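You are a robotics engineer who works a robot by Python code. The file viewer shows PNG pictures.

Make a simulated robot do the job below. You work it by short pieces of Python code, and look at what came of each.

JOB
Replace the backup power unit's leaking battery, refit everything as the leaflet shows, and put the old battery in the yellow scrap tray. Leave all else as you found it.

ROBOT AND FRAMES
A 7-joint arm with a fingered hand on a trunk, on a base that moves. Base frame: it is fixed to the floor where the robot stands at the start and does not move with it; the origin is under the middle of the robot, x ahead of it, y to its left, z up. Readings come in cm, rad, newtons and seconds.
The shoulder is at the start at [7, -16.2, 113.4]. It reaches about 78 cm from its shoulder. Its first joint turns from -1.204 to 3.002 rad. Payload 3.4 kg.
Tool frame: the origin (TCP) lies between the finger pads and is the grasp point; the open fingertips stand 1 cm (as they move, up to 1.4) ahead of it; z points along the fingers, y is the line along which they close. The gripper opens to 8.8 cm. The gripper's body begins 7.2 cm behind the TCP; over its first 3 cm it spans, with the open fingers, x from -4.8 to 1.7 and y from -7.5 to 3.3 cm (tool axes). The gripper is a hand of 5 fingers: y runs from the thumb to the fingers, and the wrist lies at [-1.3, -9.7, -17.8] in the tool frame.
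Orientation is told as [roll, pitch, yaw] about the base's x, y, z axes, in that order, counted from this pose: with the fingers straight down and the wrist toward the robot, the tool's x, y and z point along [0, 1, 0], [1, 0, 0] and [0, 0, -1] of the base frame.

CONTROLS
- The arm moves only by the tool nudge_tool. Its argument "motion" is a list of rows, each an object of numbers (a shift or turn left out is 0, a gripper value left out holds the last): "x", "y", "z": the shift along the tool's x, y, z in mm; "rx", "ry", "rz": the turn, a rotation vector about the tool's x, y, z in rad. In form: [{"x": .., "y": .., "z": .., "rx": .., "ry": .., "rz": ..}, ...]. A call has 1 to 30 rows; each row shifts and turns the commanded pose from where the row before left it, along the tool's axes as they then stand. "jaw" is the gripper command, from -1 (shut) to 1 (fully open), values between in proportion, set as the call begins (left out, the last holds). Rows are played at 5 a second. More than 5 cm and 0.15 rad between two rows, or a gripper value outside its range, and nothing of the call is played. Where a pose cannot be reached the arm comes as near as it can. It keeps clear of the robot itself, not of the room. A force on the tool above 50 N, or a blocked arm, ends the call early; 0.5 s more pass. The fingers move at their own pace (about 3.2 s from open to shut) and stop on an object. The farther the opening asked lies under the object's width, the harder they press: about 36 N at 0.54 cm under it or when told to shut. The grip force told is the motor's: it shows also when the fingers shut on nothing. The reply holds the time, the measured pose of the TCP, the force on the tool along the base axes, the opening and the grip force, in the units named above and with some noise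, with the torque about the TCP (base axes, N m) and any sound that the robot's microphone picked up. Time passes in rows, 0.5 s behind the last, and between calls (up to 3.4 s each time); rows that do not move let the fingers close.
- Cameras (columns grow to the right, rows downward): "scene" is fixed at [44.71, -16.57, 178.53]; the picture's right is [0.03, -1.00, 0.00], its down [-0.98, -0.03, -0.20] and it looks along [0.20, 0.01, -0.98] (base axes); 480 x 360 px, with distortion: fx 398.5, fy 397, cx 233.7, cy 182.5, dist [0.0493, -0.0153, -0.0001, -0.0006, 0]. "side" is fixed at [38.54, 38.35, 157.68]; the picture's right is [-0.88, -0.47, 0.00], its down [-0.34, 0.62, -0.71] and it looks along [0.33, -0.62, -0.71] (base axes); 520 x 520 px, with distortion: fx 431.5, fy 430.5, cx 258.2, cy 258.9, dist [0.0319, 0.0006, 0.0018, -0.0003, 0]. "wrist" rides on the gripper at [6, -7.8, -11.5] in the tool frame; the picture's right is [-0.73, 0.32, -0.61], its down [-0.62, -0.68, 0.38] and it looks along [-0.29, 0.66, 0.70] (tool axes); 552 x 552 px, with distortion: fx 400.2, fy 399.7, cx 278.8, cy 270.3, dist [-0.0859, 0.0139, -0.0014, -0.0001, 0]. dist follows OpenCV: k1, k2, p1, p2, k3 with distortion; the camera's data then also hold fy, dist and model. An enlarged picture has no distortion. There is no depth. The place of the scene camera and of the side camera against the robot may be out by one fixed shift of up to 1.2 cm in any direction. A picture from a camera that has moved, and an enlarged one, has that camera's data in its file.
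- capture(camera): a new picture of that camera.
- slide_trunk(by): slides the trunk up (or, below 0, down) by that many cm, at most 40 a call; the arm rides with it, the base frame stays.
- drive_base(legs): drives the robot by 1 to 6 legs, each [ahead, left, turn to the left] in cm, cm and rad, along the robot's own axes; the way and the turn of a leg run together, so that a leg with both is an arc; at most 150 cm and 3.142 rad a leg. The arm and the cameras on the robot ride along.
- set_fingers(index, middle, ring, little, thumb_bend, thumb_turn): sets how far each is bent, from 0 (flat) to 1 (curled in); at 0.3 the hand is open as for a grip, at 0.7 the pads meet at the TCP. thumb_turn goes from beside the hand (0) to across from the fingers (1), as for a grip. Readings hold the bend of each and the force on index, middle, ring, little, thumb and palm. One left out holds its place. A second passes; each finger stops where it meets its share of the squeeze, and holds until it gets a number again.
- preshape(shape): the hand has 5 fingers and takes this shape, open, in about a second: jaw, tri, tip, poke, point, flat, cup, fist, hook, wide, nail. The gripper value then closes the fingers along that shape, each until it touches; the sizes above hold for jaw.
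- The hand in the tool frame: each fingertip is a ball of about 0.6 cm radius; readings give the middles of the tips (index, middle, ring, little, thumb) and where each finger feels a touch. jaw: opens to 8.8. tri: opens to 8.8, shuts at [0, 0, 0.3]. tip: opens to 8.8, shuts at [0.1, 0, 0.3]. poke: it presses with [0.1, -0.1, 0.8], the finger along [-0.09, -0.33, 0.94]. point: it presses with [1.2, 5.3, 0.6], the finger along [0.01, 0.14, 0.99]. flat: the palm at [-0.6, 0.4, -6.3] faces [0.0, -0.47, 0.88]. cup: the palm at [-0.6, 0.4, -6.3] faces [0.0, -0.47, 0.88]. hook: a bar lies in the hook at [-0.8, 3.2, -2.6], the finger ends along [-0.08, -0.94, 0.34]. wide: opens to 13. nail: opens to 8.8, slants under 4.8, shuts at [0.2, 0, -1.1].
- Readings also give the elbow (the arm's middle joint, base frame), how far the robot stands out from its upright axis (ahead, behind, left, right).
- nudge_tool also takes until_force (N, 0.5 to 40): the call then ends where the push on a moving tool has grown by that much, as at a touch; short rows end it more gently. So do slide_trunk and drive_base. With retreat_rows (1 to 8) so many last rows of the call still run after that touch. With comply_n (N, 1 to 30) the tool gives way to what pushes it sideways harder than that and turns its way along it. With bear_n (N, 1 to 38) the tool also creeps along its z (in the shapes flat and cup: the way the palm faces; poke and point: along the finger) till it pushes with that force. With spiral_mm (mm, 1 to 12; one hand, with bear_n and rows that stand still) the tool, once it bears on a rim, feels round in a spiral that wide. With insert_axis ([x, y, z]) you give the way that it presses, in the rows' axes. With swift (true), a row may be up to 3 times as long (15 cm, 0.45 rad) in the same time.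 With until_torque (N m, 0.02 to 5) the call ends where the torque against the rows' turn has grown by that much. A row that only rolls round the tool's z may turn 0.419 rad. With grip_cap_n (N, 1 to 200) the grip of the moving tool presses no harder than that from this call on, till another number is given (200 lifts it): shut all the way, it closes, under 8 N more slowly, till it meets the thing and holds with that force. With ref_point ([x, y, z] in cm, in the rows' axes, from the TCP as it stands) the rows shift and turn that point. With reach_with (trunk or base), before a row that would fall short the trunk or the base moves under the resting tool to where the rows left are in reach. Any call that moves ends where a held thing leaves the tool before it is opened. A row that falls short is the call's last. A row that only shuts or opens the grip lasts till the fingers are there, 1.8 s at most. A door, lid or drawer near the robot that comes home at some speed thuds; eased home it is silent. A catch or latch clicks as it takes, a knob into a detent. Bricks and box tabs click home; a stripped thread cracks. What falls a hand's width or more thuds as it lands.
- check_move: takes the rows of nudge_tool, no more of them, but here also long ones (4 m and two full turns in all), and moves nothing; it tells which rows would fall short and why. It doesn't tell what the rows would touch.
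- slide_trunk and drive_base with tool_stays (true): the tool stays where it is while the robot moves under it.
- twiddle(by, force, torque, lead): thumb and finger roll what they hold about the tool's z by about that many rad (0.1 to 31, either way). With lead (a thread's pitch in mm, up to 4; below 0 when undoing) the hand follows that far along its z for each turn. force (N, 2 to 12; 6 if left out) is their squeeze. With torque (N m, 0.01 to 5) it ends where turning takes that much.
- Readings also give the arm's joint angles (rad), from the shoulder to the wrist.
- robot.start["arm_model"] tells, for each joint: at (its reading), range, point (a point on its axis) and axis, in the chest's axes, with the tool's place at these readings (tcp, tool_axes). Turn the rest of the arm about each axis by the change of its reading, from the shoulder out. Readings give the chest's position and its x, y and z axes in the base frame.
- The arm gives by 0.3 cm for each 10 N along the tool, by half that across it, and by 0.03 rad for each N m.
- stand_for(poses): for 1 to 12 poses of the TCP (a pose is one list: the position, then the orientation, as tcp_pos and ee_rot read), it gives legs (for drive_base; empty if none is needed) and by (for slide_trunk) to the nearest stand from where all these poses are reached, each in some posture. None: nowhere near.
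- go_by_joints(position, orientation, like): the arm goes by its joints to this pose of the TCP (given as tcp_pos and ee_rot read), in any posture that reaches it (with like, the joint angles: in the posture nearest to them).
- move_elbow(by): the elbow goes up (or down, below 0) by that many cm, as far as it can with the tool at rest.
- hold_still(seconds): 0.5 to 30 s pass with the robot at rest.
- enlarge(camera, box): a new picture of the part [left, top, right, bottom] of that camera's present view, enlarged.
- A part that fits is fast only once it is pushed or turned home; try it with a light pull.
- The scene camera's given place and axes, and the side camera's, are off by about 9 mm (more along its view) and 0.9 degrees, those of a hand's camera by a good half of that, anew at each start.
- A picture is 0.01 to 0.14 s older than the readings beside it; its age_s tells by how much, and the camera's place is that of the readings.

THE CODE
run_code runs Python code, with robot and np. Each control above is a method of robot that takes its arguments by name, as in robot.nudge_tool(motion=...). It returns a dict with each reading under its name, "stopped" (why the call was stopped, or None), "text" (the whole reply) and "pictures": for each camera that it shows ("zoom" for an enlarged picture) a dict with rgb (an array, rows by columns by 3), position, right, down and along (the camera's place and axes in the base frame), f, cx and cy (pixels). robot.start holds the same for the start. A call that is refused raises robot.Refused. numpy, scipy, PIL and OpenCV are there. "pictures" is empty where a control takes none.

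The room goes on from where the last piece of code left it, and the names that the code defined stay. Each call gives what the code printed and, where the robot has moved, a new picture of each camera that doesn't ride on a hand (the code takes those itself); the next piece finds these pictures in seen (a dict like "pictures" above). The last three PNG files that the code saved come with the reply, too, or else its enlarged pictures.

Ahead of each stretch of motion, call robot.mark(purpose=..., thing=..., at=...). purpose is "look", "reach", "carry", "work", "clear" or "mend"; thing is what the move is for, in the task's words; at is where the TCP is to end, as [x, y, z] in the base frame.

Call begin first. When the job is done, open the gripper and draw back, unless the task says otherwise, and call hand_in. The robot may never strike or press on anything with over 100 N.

Request:
begin()

```text
The code runs in /workdir/runs/start0.
time: 0.0
tcp_pos: [38.87, 7.48, 108.65]
ee_rot: [0.001, 0.0, -0.001]
force: [0.0, -0.6, -0.3]
wrist_torque: [0.01, -0.02, 0.01]
width: 8.78
grip_force: 0.0
shape: jaw
bend: [0.3, 0.3, 0.3, 0.3, 0.3, 0.97]
finger forces: [0.0, 0.0, 0.0, 0.0, 0.0, 0.0]
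fingertips: [[0.53, 4.9, 0.22], [-0.88, 4.99, 0.38], [-2.34, 4.98, 0.03], [-3.55, 4.84, -1.64], [-0.02, -5.05, 0.06]]
joint angles: [2.347, 0.171, -1.803, 2.079, 1.583, -1.326, 1.894]
elbow: [29.36, -18.65, 134.55]
trunk travel left (down, up): [-62.0, 32.0]
robot x, y, heading: [-0.05, 0.14, -0.001]
stands out: [45.2, 26.1, 26.1, 26.1]
chest position: [0.13, -0.15, 113.54]
chest axes: [[1.0, 0.0, -0.0006], [0.0, 1.0, 0.0008], [0.0006, -0.0008, 1.0]]
at 0 s; pictures: scene, side
```

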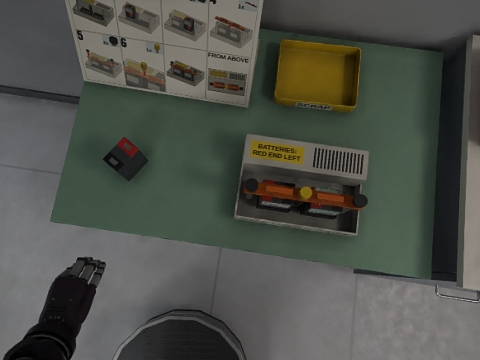

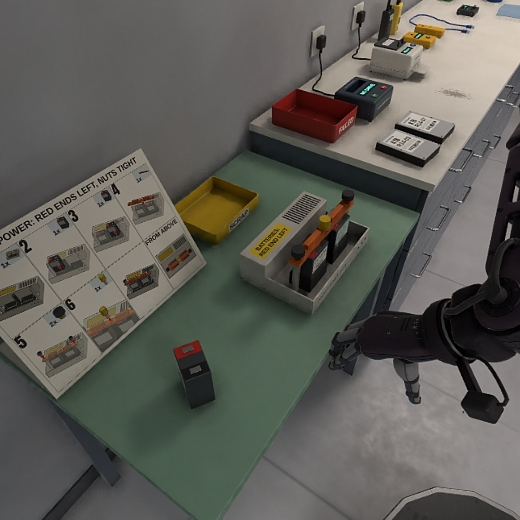

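```python
from PIL import Image
import cv2
def sv(p,name,scale=1):
    im=Image.fromarray(np.asarray(p['rgb']).astype('uint8'))
    if scale!=1: im=im.resize((int(im.width*scale),int(im.height*scale)),Image.LANCZOS)
    im.save(name); return im.size
def zoom(cam,box,name,scale=1):
    r=robot.enlarge(camera=cam,box=box); p=r['pictures']['zoom']; print(name,sv(p,name,scale)); return p
z1=zoom('side',[0,140,220,400],'z1.png')
z2=zoom('side',[230,175,380,325],'z2.png')
z3=zoom('scene',[225,125,380,245],'z3.png')
print({k:v for k,v in z1.items() if k!='rgb'})
print(robot.start.keys()); print(robot.start['arm_model'])
```

```text
z1.png (520, 520)
z2.png (520, 520)
z3.png (480, 358)
{'position': array([ 38.54,  38.35, 157.68]), 'right': array([-0.8812, -0.4728,  0.    ]), 'down': array([-0.3351,  0.6245, -0.7055]), 'along': array([ 0.3335, -0.6216, -0.7087]), 'f': 864.1, 'cx': 521.3, 'cy': 238.2, 'age_s': 0.032}
dict_keys(['stopped', 'text', 'time', 'tcp_pos', 'ee_rot', 'force', 'wrist_torque', 'width', 'grip_force', 'shape', 'bend', 'finger forces', 'fingertips', 'joint angles', 'elbow', 'trunk travel left (down, up)', 'robot x, y, heading', 'stands out', 'chest position', 'chest axes', 'pictures', 'arm_model'])
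{'at': [2.34694, 0.17052, -1.8031, 2.07886, 1.58249, -1.32628, 1.89333], 'range': [[-1.15192, 2.96706], [-0.40143, 2.56563], [-2.56563, 2.56563], [0.03491, 2.51327], [-2.86234, 2.86234], [-1.41372, 1.41372], [-3.00197, 3.00197]], 'point': [[6.94, -9.42, 0.01], [6.94, -16.08, 0.02], [13.45, -17.64, 6.42], [29.45, -18.57, 21.22], [30.77, -9.97, 19.71], [29.03, 6.36, 12.98], [32.34, 6.35, 8.59]], 'axis': [[0.0, -1.0, 0.0008], [0.7009, -0.0006, -0.7133], [0.7029, -0.1692, 0.6908], [-0.6542, 0.2275, 0.7213], [-0.098, 0.9201, -0.3791], [0.7576, 0.316, 0.5711], [0.6024, -0.0016, -0.7982]], 'slides': [False, False, False, False, False, False, False], 'tcp': [38.73, 7.59, -4.8], 'tool_axes': [[0.0017, 1.0, -0.0007], [1.0, -0.0017, 0.0007], [0.0007, -0.0007, -1.0]]}
at 0 s; pictures: z1.png, z2.png, z3.png
```

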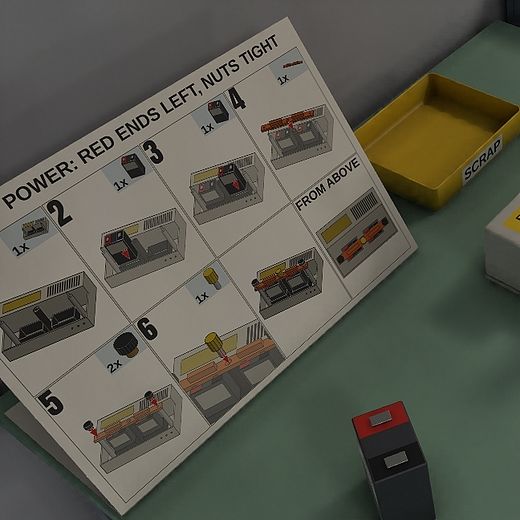

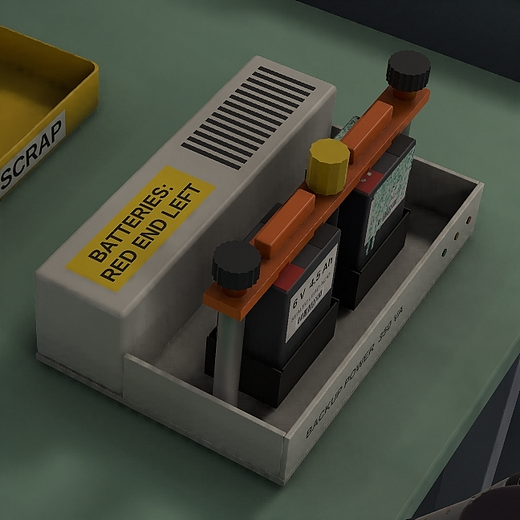

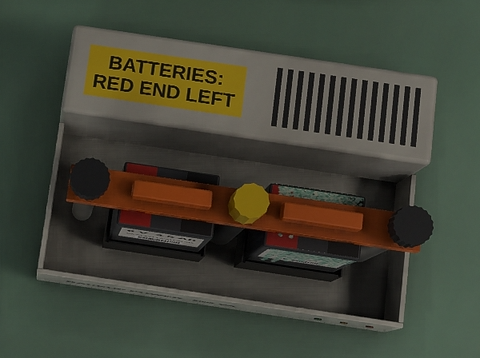

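```python
z1=zoom('side',[0,290,120,410],'z1.png',2)
z2=zoom('side',[70,240,170,340],'z2.png',2)
z3=zoom('side',[100,165,210,285],'z3.png',2)
```

```text
z1.png (1040, 1040)
z2.png (1040, 1040)
z3.png (1040, 1040)
at 0 s; pictures: z1.png, z2.png, z3.png
```

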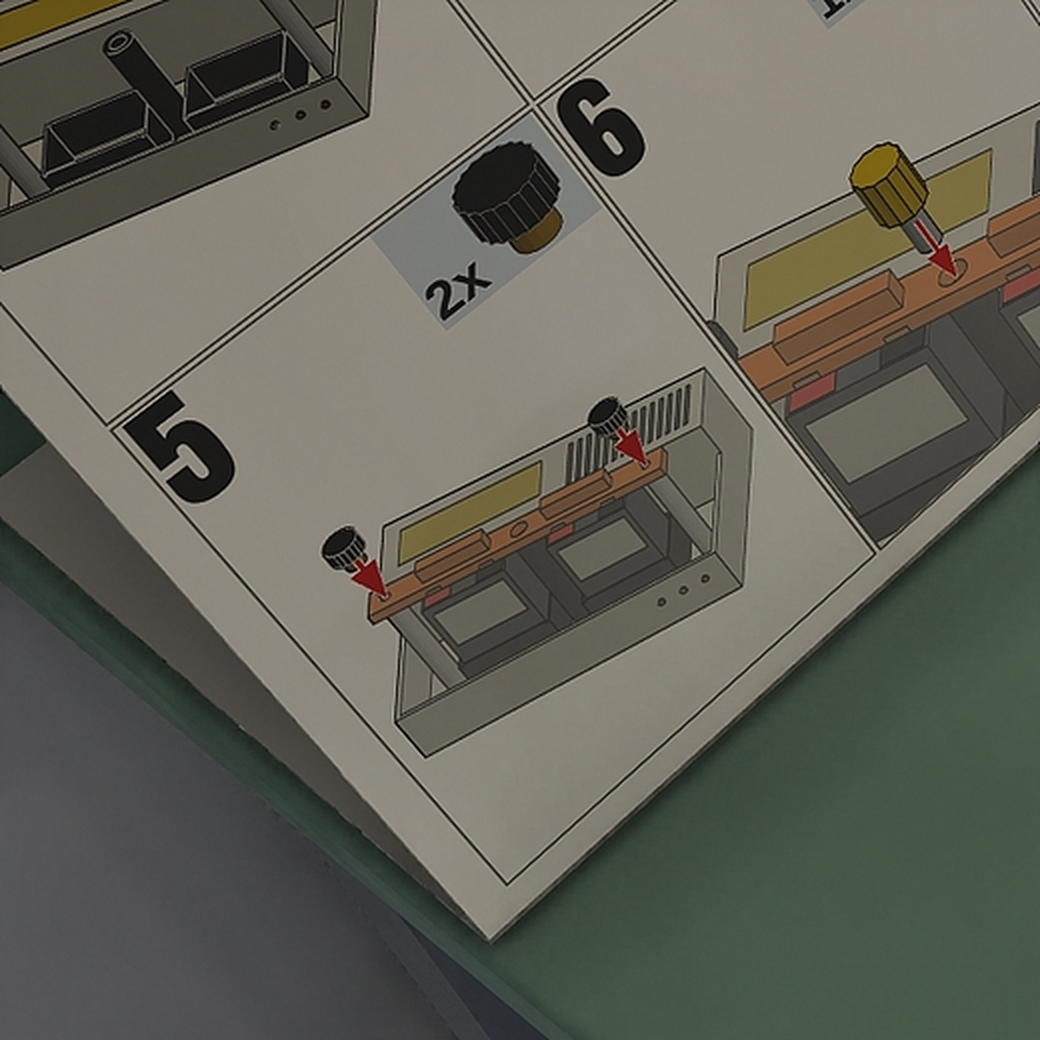

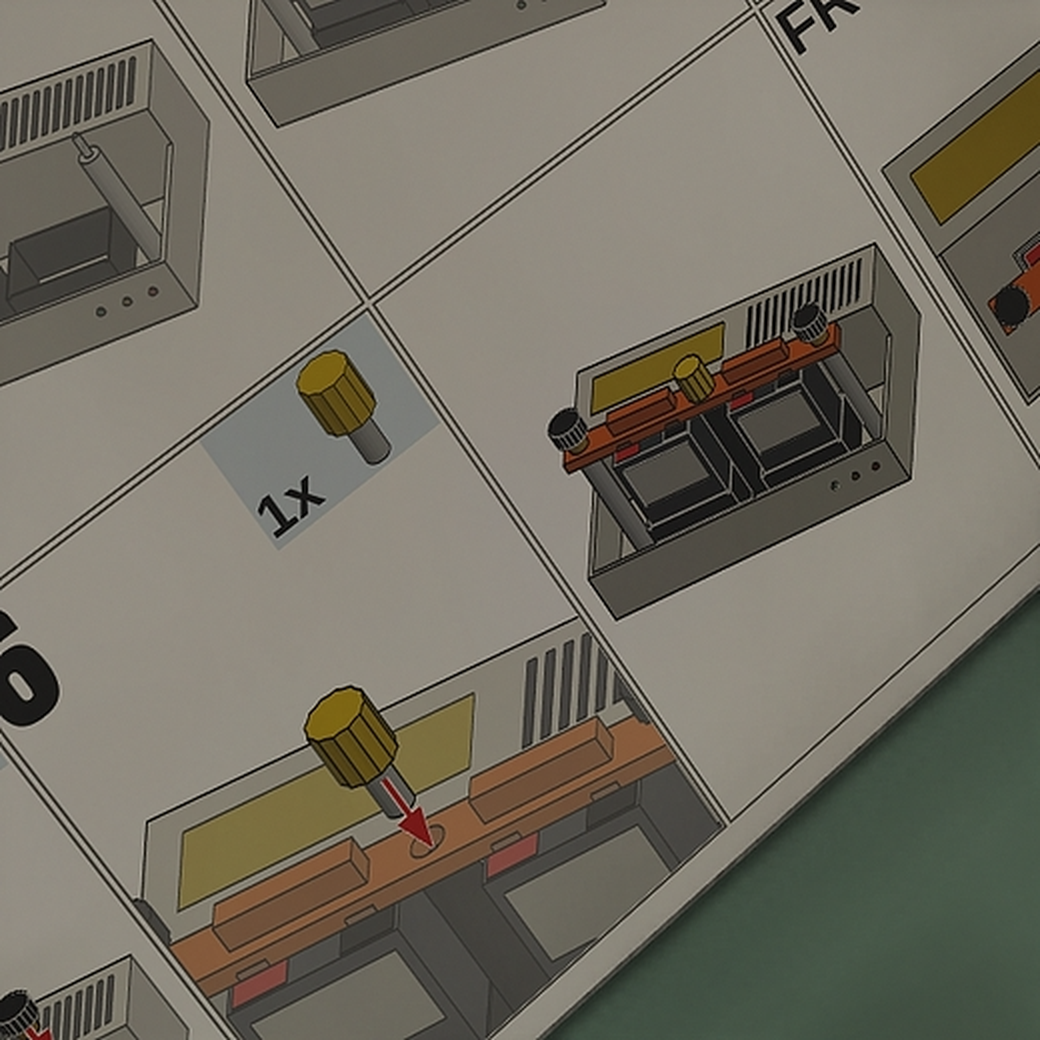

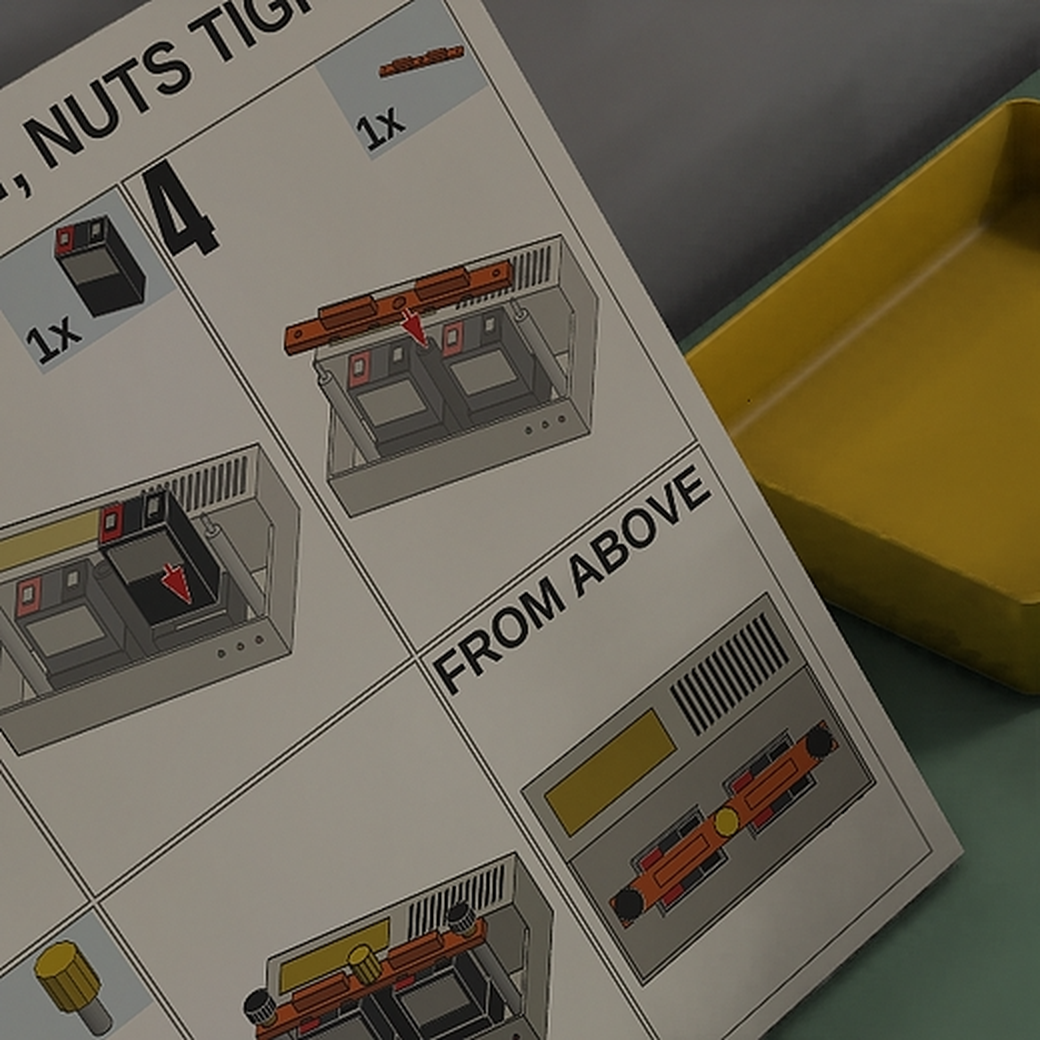

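```python
z1=zoom('scene',[70,20,170,100],'z1.png',2)
z2=zoom('scene',[160,30,260,110],'z2.png',2)
z3=zoom('side',[0,200,130,330],'z3.png',2)
```

```text
z1.png (960, 716)
z2.png (960, 716)
z3.png (1040, 1040)
at 0 s; pictures: z1.png, z2.png, z3.png
```

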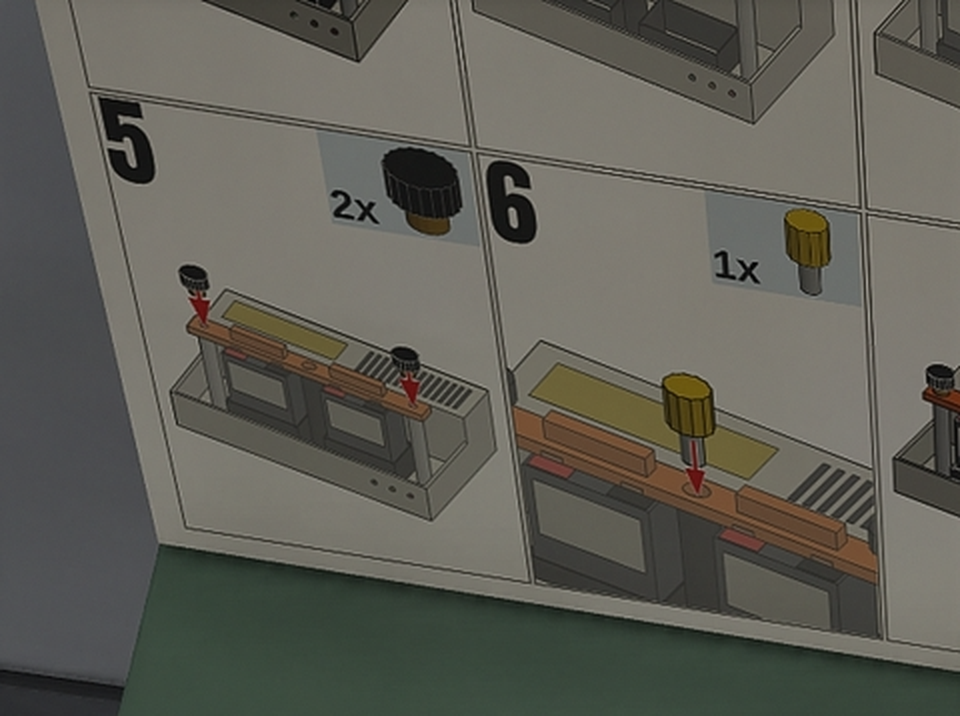

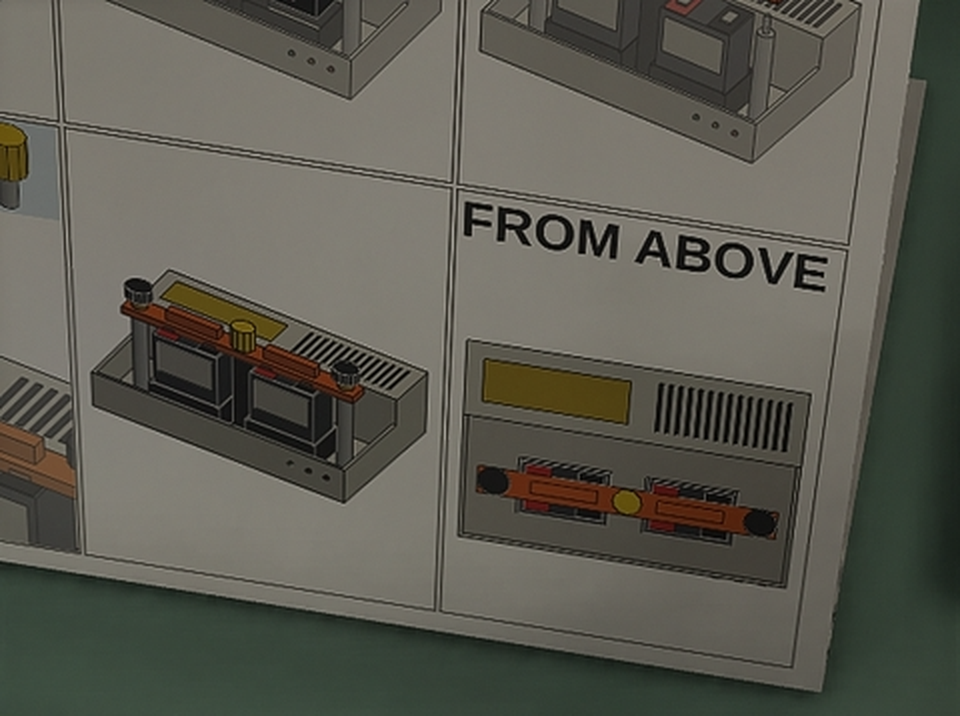

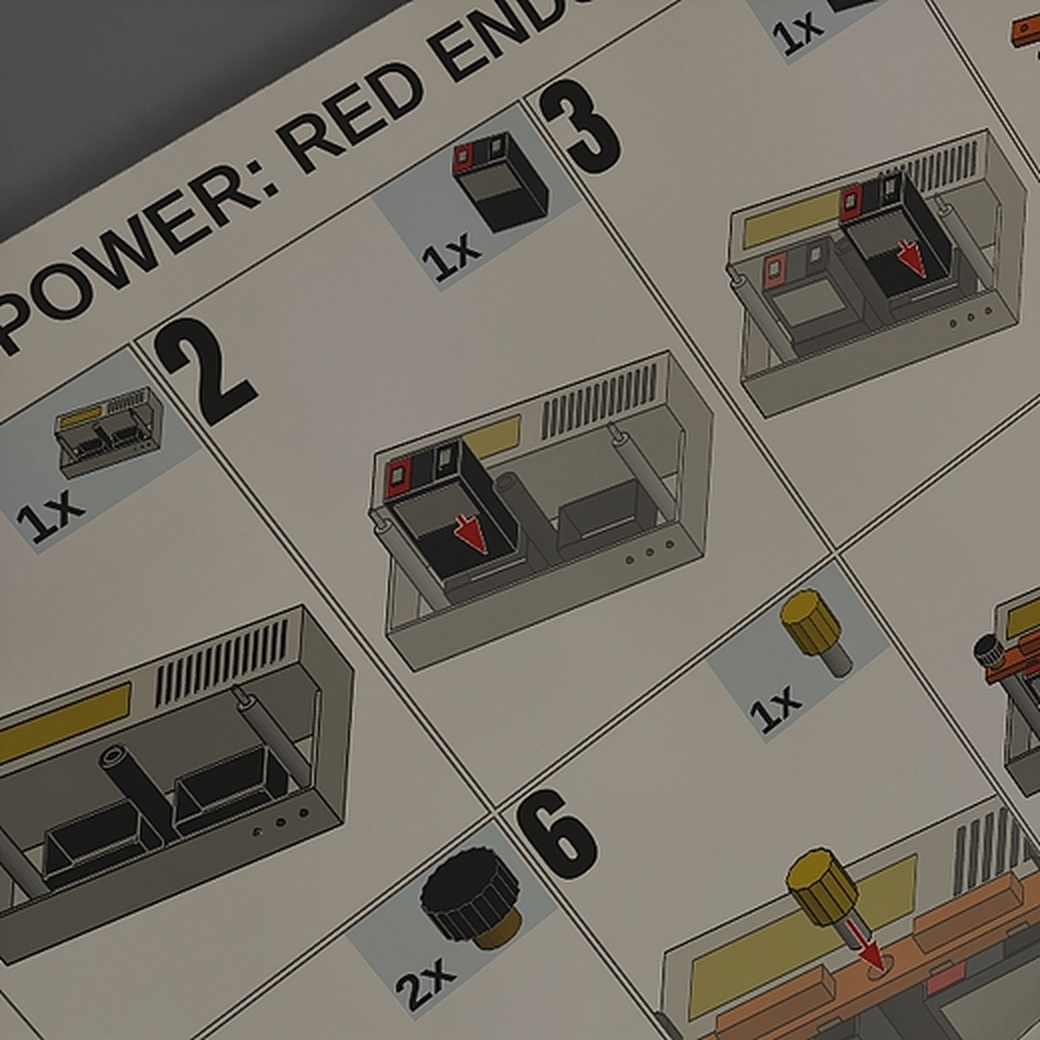

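```python
sA=zoom('scene',[235,165,315,225],'z1.png',2)
sB=zoom('scene',[295,170,375,230],'z2.png',2)
dA=zoom('side',[280,182,370,300],'z3.png',2)
w0=robot.capture(camera='wrist')['pictures']['wrist']; sv(w0,'w0.png')
print({k:v for k,v in w0.items() if k!='rgb'})
print({k:v for k,v in robot.start['pictures']['scene'].items() if k!='rgb'})
```

```text
z1.png (960, 716)
z2.png (960, 716)
z3.png (1040, 1040)
{'position': array([ 31.01,  13.3 , 120.05]), 'right': array([ 0.3204, -0.7271,  0.6071]), 'down': array([-0.6824, -0.6217, -0.3845]), 'along': array([ 0.657 , -0.291 , -0.6954]), 'f': 400.2, 'cx': 278.8, 'cy': 270.3, 'fy': 399.7, 'dist': array([-0.0859,  0.0139, -0.0014, -0.0001,  0.    ]), 'model': 'radial', 'age_s': 0.038}
{'position': array([ 44.71, -16.57, 178.53]), 'right': array([ 0.0348, -0.9994,  0.    ]), 'down': array([-0.9795, -0.0341, -0.1983]), 'along': array([ 0.1982,  0.0069, -0.9801]), 'f': 398.5, 'cx': 233.7, 'cy': 182.5, 'fy': 397.0, 'dist': array([ 0.0493, -0.0153, -0.0001, -0.0006,  0.    ]), 'model': 'radial', 'age_s': 0.03}
at 0 s; pictures: z2.png, z3.png, w0.png
```

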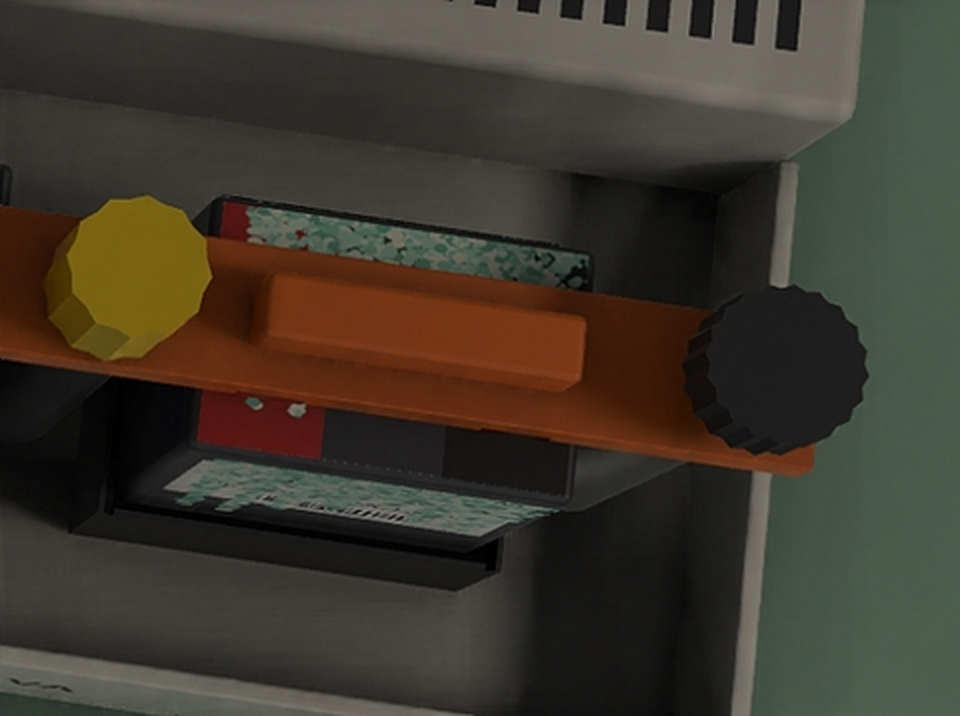

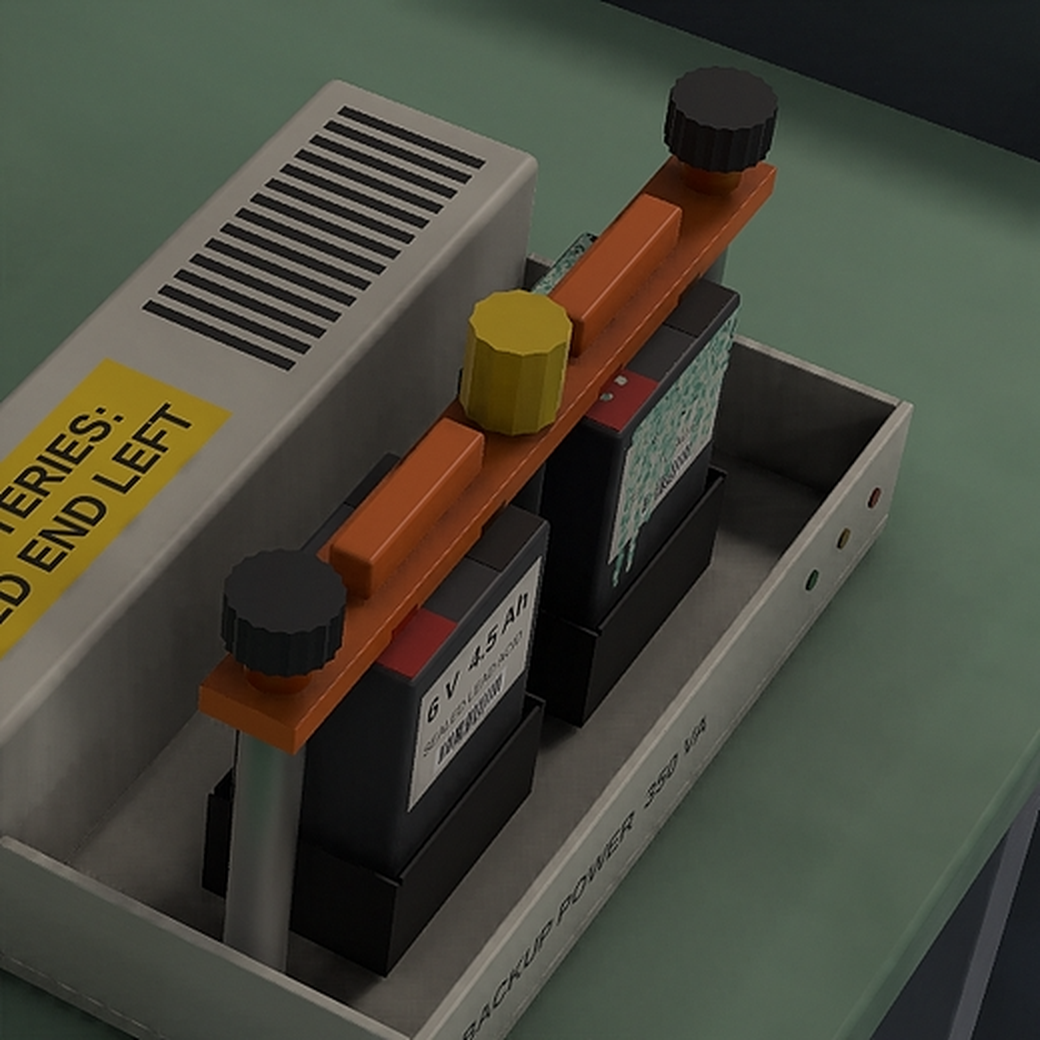

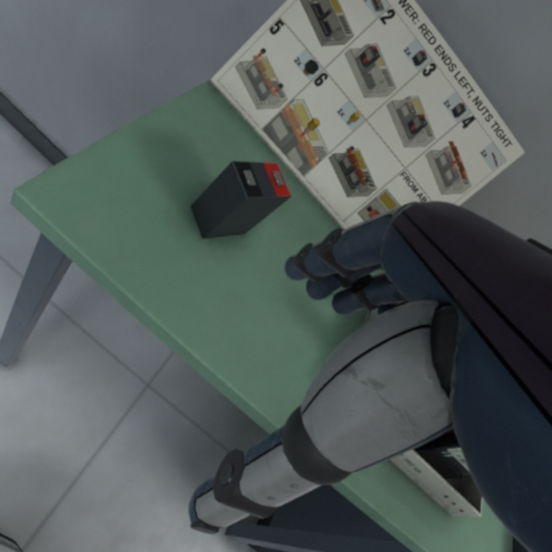

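View /workdir/runs/start0/z1.png

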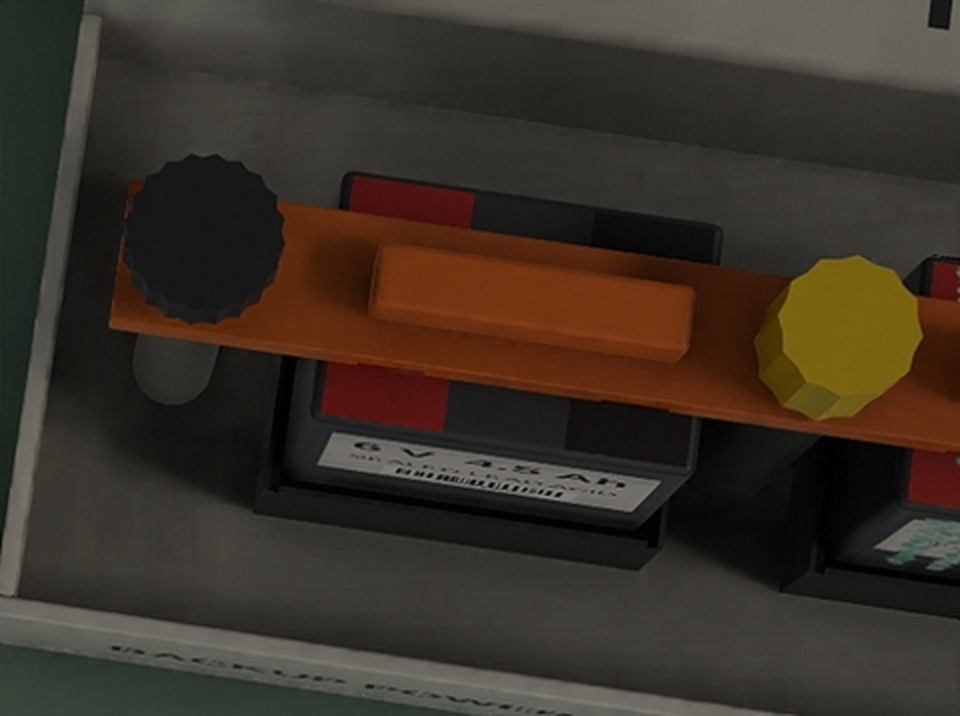

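```python
sN=zoom('scene',[85,128,165,188],'z1.png',2)
dN=zoom('side',[150,330,237,417],'z2.png',2)
wN=zoom('wrist',[180,140,300,260],'z3.png',2)
```

```text
z1.png (960, 716)
z2.png (1040, 1040)
z3.png (1104, 1104)
at 0 s; pictures: z1.png, z2.png, z3.png
```

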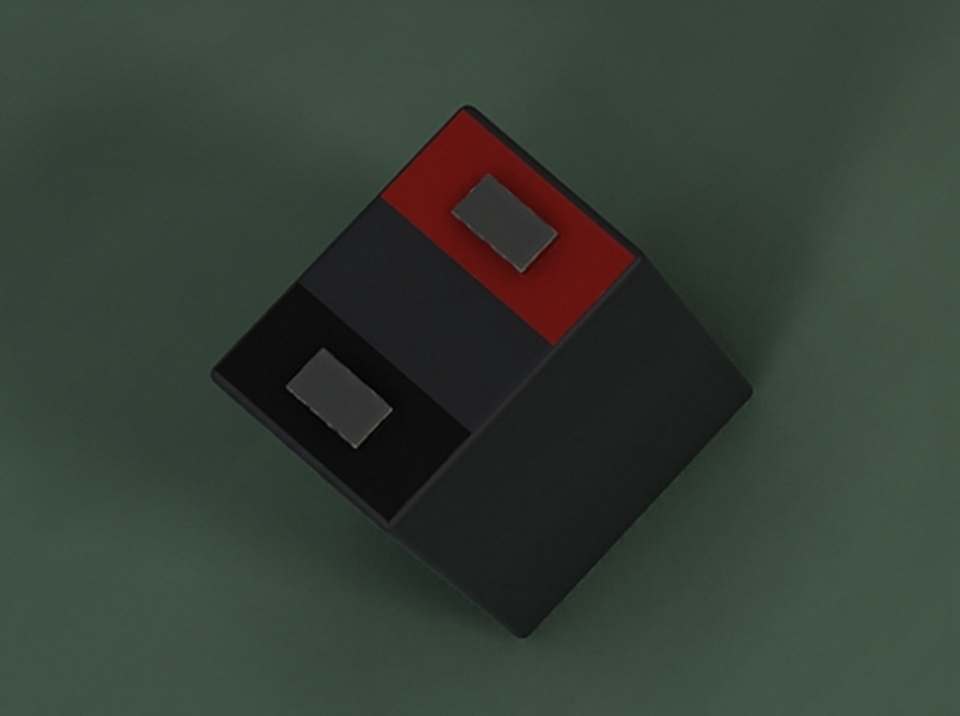

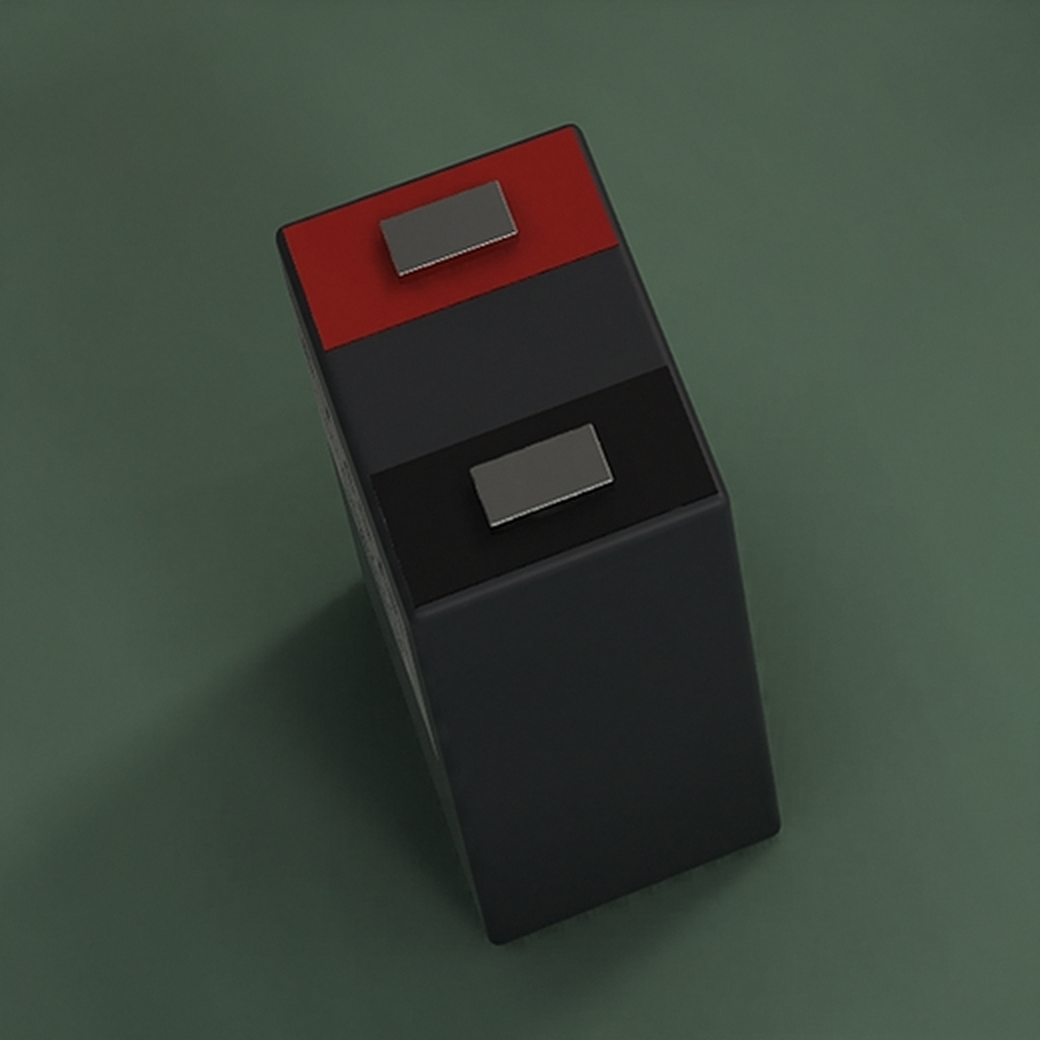

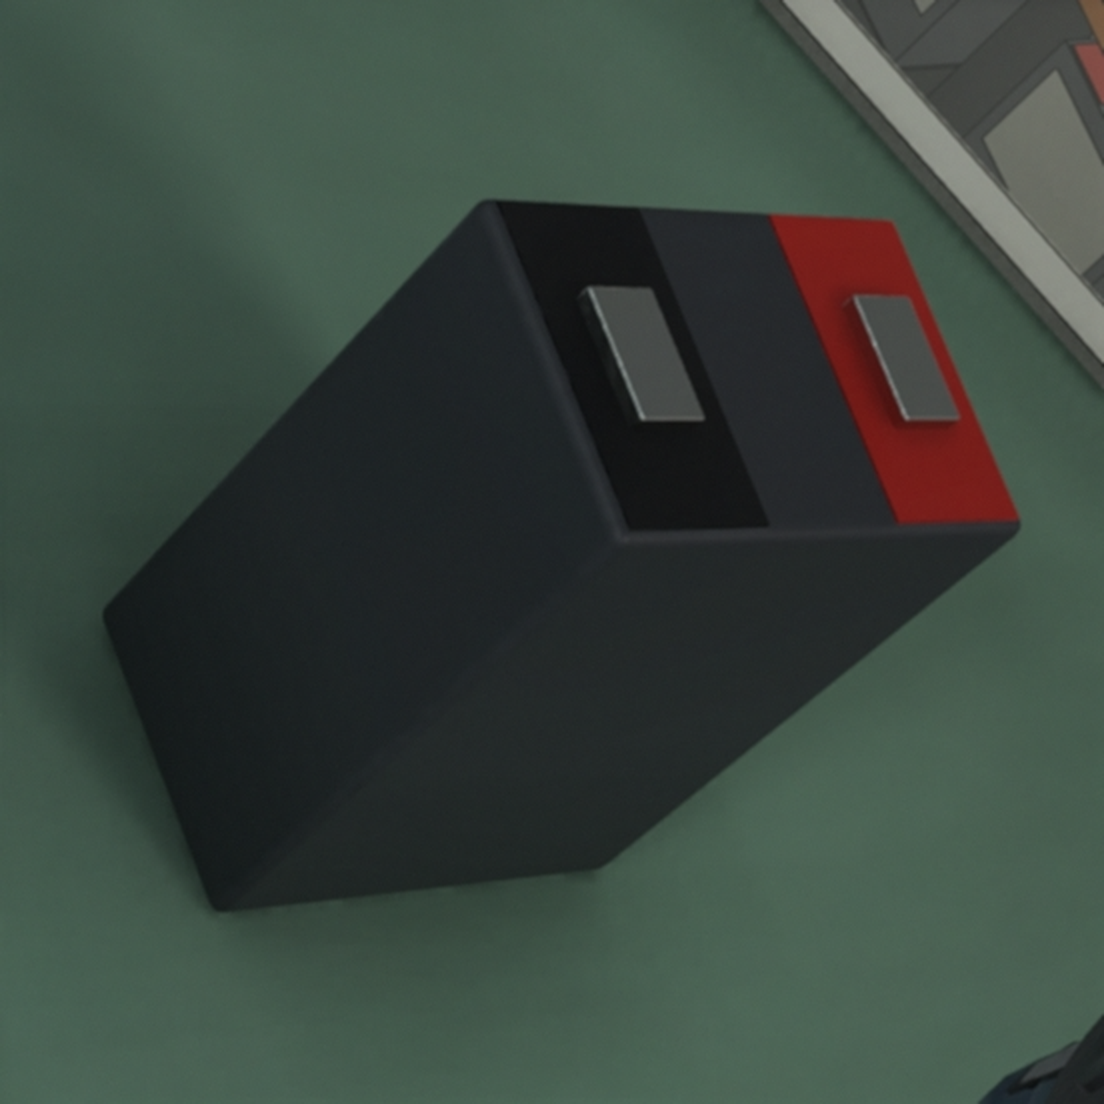

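```python
from scipy.spatial.transform import Rotation as Rot
from scipy.optimize import least_squares
def camR(p): return np.array([p['right'],p['down'],p['along']],float).T
def nrm(p,uv,s=1):
    u,v=(uv[0]+.5)/s-.5,(uv[1]+.5)/s-.5
    if 'dist' in p and p['dist'] is not None:
        K=np.array([[p['f'],0,p['cx']],[0,p.get('fy',p['f']),p['cy']],[0,0,1.]])
        return cv2.undistortPoints(np.array([[[u,v]]],float),K,np.array(p['dist'],float))[0,0]
    return np.array([(u-p['cx'])/p['f'],(v-p['cy'])/p.get('fy',p['f'])])
OBS=[]
def ob(cam,p,s,**pts):
    for k,uv in pts.items(): OBS.append(dict(cam=cam,C=np.array(p['position'],float),R=camR(p),n=nrm(p,uv,s),name=k,f=p['f']*s))
ob('scene',sN,2,nR1=(465,110),nR2=(635,259),nR3=(553,345),nR4=(383,196),nB3=(471,432),nB4=(300,283),nB2=(388,520),nB1=(217,372))
ob('side',dN,2,nR1=(283,230),nR2=(572,126),nR3=(619,245),nR4=(326,350),nB3=(667,366),nB4=(371,475),nB2=(717,492),nB1=(416,605))
ob('wrist',wN,2,nR1=(892,222),nR2=(1019,520),nR3=(898,522),nR4=(770,215),nB3=(769,526),nB4=(639,209),nB2=(629,529),nB1=(497,202))
ob('scene',sA,2,nutL=(205,234),pin=(853,323),barFL=(110,325),barBL=(131,181),b1R1=(322,415),b1R2=(443,430),lab1a=(333,433),lab1b=(316,464),lab1c=(659,480),wallBL=(91,17))
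ob('scene',sB,2,nutR=(786,364),pin=(143,264),barFR=(815,470),b2R1=(197,442),b2R2=(320,457),wallBR=(789,163))
ob('side',dA,2,nutL=(284,591),pin=(520,322),nutR=(722,98),barFL=(296,722),barBL=(200,685),barFR=(776,168),b1R1=(411,677),b1R2=(458,623),b2R1=(621,431),b2R2=(659,384),lab1a=(422,699),lab1b=(408,811),lab1c=(541,556))
CAL={c:np.zeros(6) for c in ['scene','side','wrist']}
def corr(o,cal=None):
    e=(cal or CAL)[o['cam']]
    return o['C']+o['R']@e[:3], o['R']@Rot.from_rotvec(e[3:]).as_matrix()
def tri(name,cams=None):
    A=np.zeros((3,3));b=np.zeros(3);L=[]
    for o in OBS:
        if o['name']==name and (cams is None or o['cam'] in cams):
            C,R=corr(o); d=R@np.r_[o['n'],1]; d/=np.linalg.norm(d); M=np.eye(3)-np.outer(d,d); A+=M;b+=M@C;L.append((M,C))
    if len(L)<2: return None,None
    X=np.linalg.solve(A,b); return X,[float(np.linalg.norm(M@(X-C))) for M,C in L]
np.set_printoptions(precision=3,suppress=True,linewidth=150)
for n in dict.fromkeys(o['name'] for o in OBS):
    X,e=tri(n,['scene','side'])
    if X is not None: print(n,X,np.round(e,2),tri(n)[0],np.round(tri(n)[1],2))
hS=zoom('scene',[45,240,125,300],'z1.png',2)
hD=zoom('side',[320,315,430,425],'z2.png',2)
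hW=zoom('wrist',[270,215,390,335],'z3.png',2)
print({k:v for k,v in hS.items() if k!='rgb'})
```

```text
nR1 [71.136  8.595 93.861] [0.11 0.11] [71.434  8.181 92.28 ] [0.91 0.42 0.95]
nR2 [68.382  5.19  93.962] [0.08 0.08] [68.585  4.727 92.391] [0.9  0.47 0.99]
nR3 [66.68   6.56  93.947] [0.1 0.1] [66.851  6.114 92.394] [0.91 0.44 0.98]
nR4 [69.406  9.948 93.907] [0.11 0.11] [69.681  9.552 92.308] [0.92 0.41 0.95]
nB3 [64.979  7.913 93.964] [0.1 0.1] [65.124  7.482 92.396] [0.92 0.44 0.99]
nB4 [67.669 11.303 93.959] [0.12 0.12] [67.922 10.921 92.329] [0.94 0.41 0.96]
nB2 [63.273  9.271 93.987] [0.1 0.1] [63.392  8.861 92.401] [0.93 0.43 0.98]
nB1 [65.939 12.657 93.991] [0.1 0.1] [66.169 12.297 92.332] [0.94 0.42 0.96]
nutL [ 60.664 -19.713  98.518] [0.07 0.07] [ 60.664 -19.713  98.518] [0.07 0.07]
pin [ 59.443 -30.832  98.671] [0.05 0.06 0.11] [ 59.443 -30.832  98.671] [0.05 0.06 0.11]
barFL [ 59.459 -18.165  96.261] [0.11 0.11] [ 59.459 -18.165  96.261] [0.11 0.11]
barBL [ 62.057 -18.478  95.961] [0.04 0.04] [ 62.057 -18.478  95.961] [0.04 0.04]
b1R1 [ 58.185 -22.025  94.9  ] [0.09 0.09] [ 58.185 -22.025  94.9  ] [0.09 0.09]
b1R2 [ 57.947 -24.191  94.925] [0.06 0.06] [ 57.947 -24.191  94.925] [0.06 0.06]
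lab1a [ 57.968 -22.291  94.049] [0.06 0.06] [ 57.968 -22.291  94.049] [0.06 0.06]
lab1b [ 57.952 -22.244  90.238] [0.05 0.05] [ 57.952 -22.244  90.238] [0.05 0.05]
lab1c [ 57.317 -28.159  94.085] [0.07 0.07] [ 57.317 -28.159  94.085] [0.07 0.07]
nutR [ 58.196 -41.743  98.652] [0.16 0.16] [ 58.196 -41.743  98.652] [0.16 0.16]
barFR [ 56.762 -43.017  96.055] [0.15 0.15] [ 56.762 -43.017  96.055] [0.15 0.15]
b2R1 [ 56.982 -32.451  94.944] [0.09 0.09] [ 56.982 -32.451  94.944] [0.09 0.09]
b2R2 [ 56.794 -34.635  94.907] [0.08 0.08] [ 56.794 -34.635  94.907] [0.08 0.08]
z1.png (960, 716)
z2.png (1040, 1040)
z3.png (1104, 1104)
{'position': array([ 44.71, -16.57, 178.53]), 'right': array([ 0.035, -0.999,  0.   ]), 'down': array([-0.98 , -0.034, -0.198]), 'along': array([ 0.198,  0.007, -0.98 ]), 'f': 2380.3, 'cx': 1119.0, 'cy': -340.9, 'age_s': 0.03}
at 0 s; pictures: z1.png, z2.png, z3.png
```

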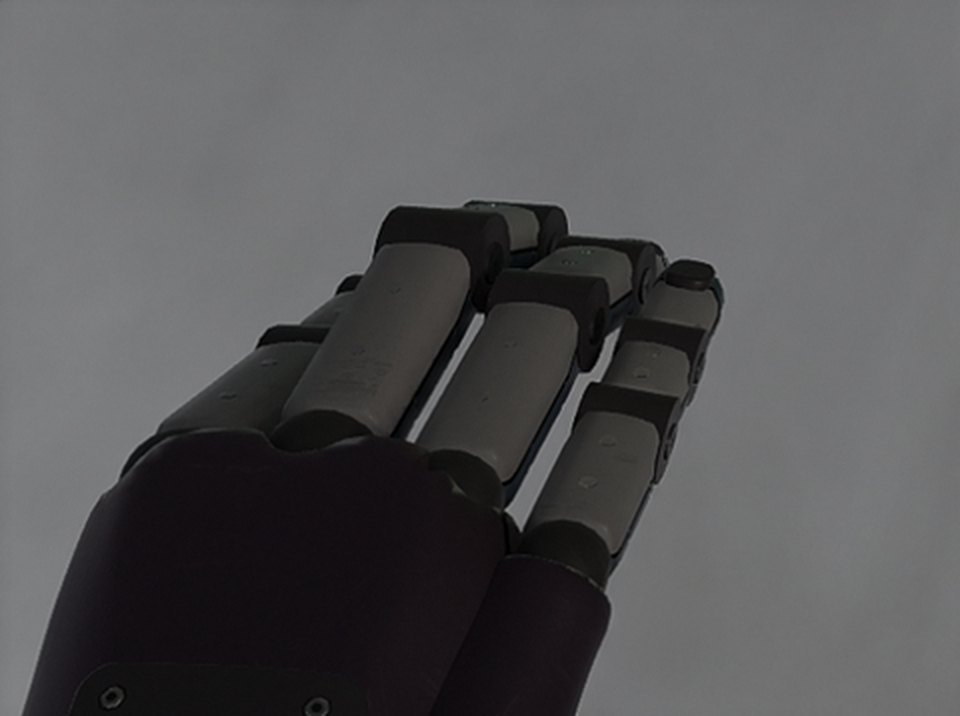

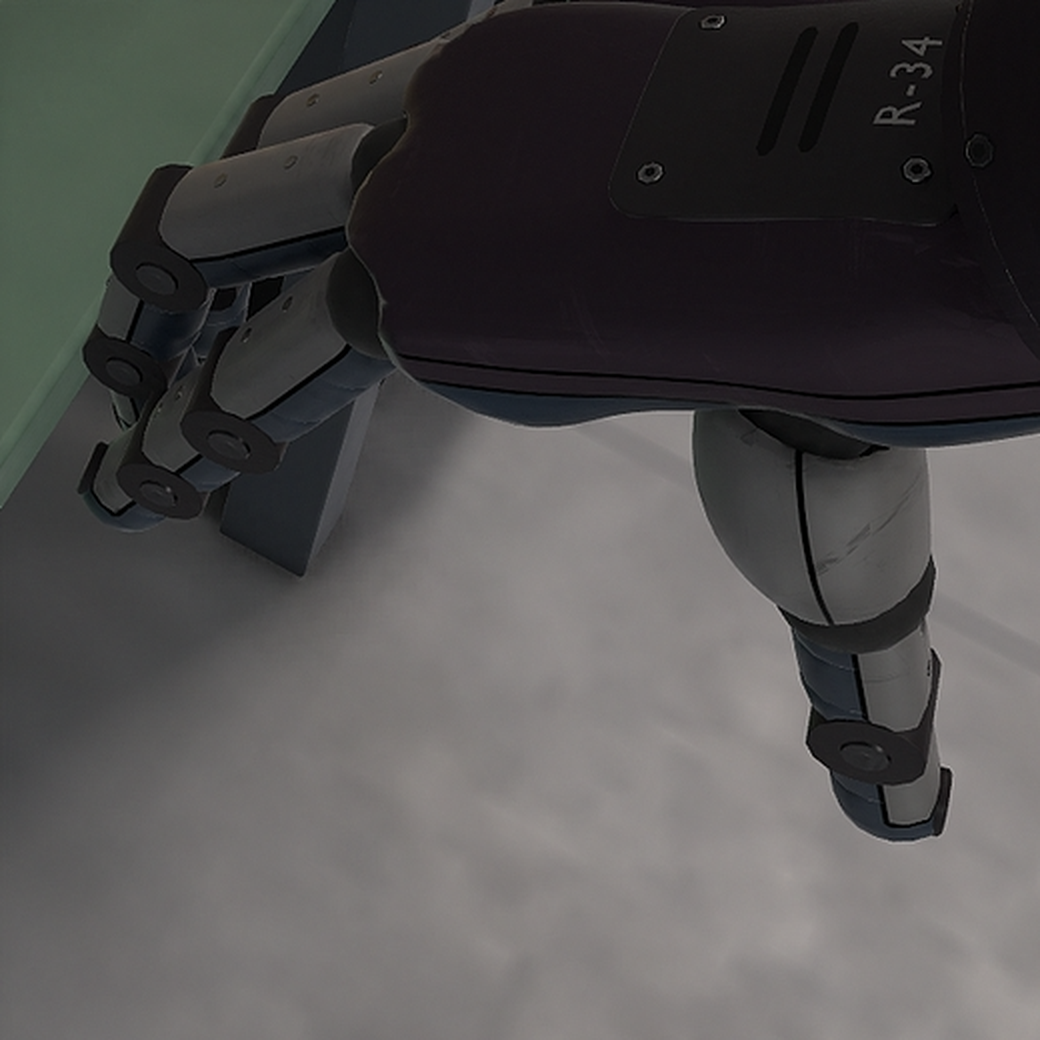

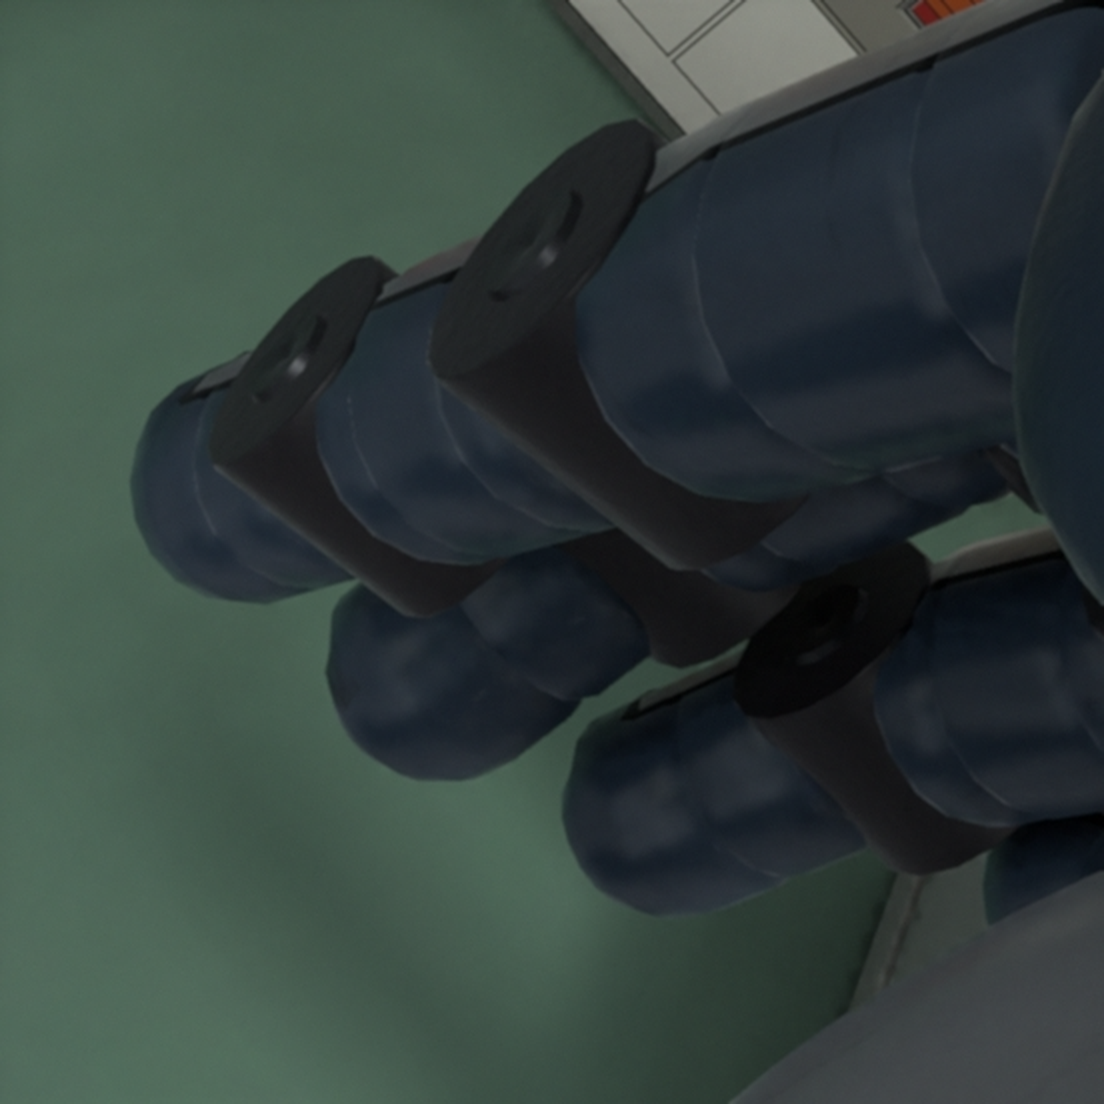

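```python
R0=np.array([[0,1,0],[1,0,0],[0,0,-1.]]).T
def Rof(rpy): return Rot.from_euler('xyz',rpy).as_matrix()@R0
def rpy_of(R): return Rot.from_matrix(R@R0.T).as_euler('xyz')
def proj(cam,p,X,s=1,cal=None):
    C,R=corr(dict(cam=cam,C=np.array(p['position'],float),R=camR(p)),cal)
    q=R.T@(np.array(X,float)-C); n=q[:2]/q[2]
    if 'dist' in p:
        K=np.array([[p['f'],0,p['cx']],[0,p.get('fy',p['f']),p['cy']],[0,0,1.]])
        uv=cv2.projectPoints(np.array([q]),np.zeros(3),np.zeros(3),K,np.array(p['dist'],float))[0][0,0]
    else: uv=n*p['f']+[p['cx'],p['cy']]
    return (uv+.5)*s-.5
st=robot.start
T=np.array(st['tcp_pos']);R=Rof(st['ee_rot'])
tips0=[T+R@np.array(t) for t in st['fingertips']]
for t in tips0: print(t,proj('scene',hS,t,2),proj('side',hD,t,2),proj('wrist',hW,t,2))
hT=zoom('wrist',[170,440,280,550],'z1.png',2); print(proj('wrist',hT,tips0[4],2))
wL=zoom('wrist',[200,20,420,240],'z2.png',2)
dL=zoom('side',[0,190,215,405],'z3.png',2)
sL=zoom('scene',[70,0,260,140],'z4.png',2)
import os; os.rename('z1.png','t1.png')
r=robot.capture(camera='wrist'); print(r['text'])
```

```text
[ 43.771   8.005 108.431] [533.996 287.825] [136.11  507.441] [260.036 316.141]
[ 43.859   6.595 108.269] [635.744 285.025] [165.812 430.969] [441.809 494.329]
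[ 43.848   5.135 108.618] [728.864 289.456] [207.432 337.2  ] [685.089 646.302]
[ 43.706   3.924 110.286] [776.999 302.965] [264.484 208.096] [1092.786  695.697]
[ 33.82    7.465 108.59 ] [ 493.238 1015.081] [884.428 794.328] [-493.225 2444.049]
z1.png (1104, 1104)
[494.081 358.237]
z2.png (1104, 1104)
z3.png (1040, 1040)
z4.png (960, 716)
taken
at 0 s; pictures: z2.png, z3.png, z4.png
```

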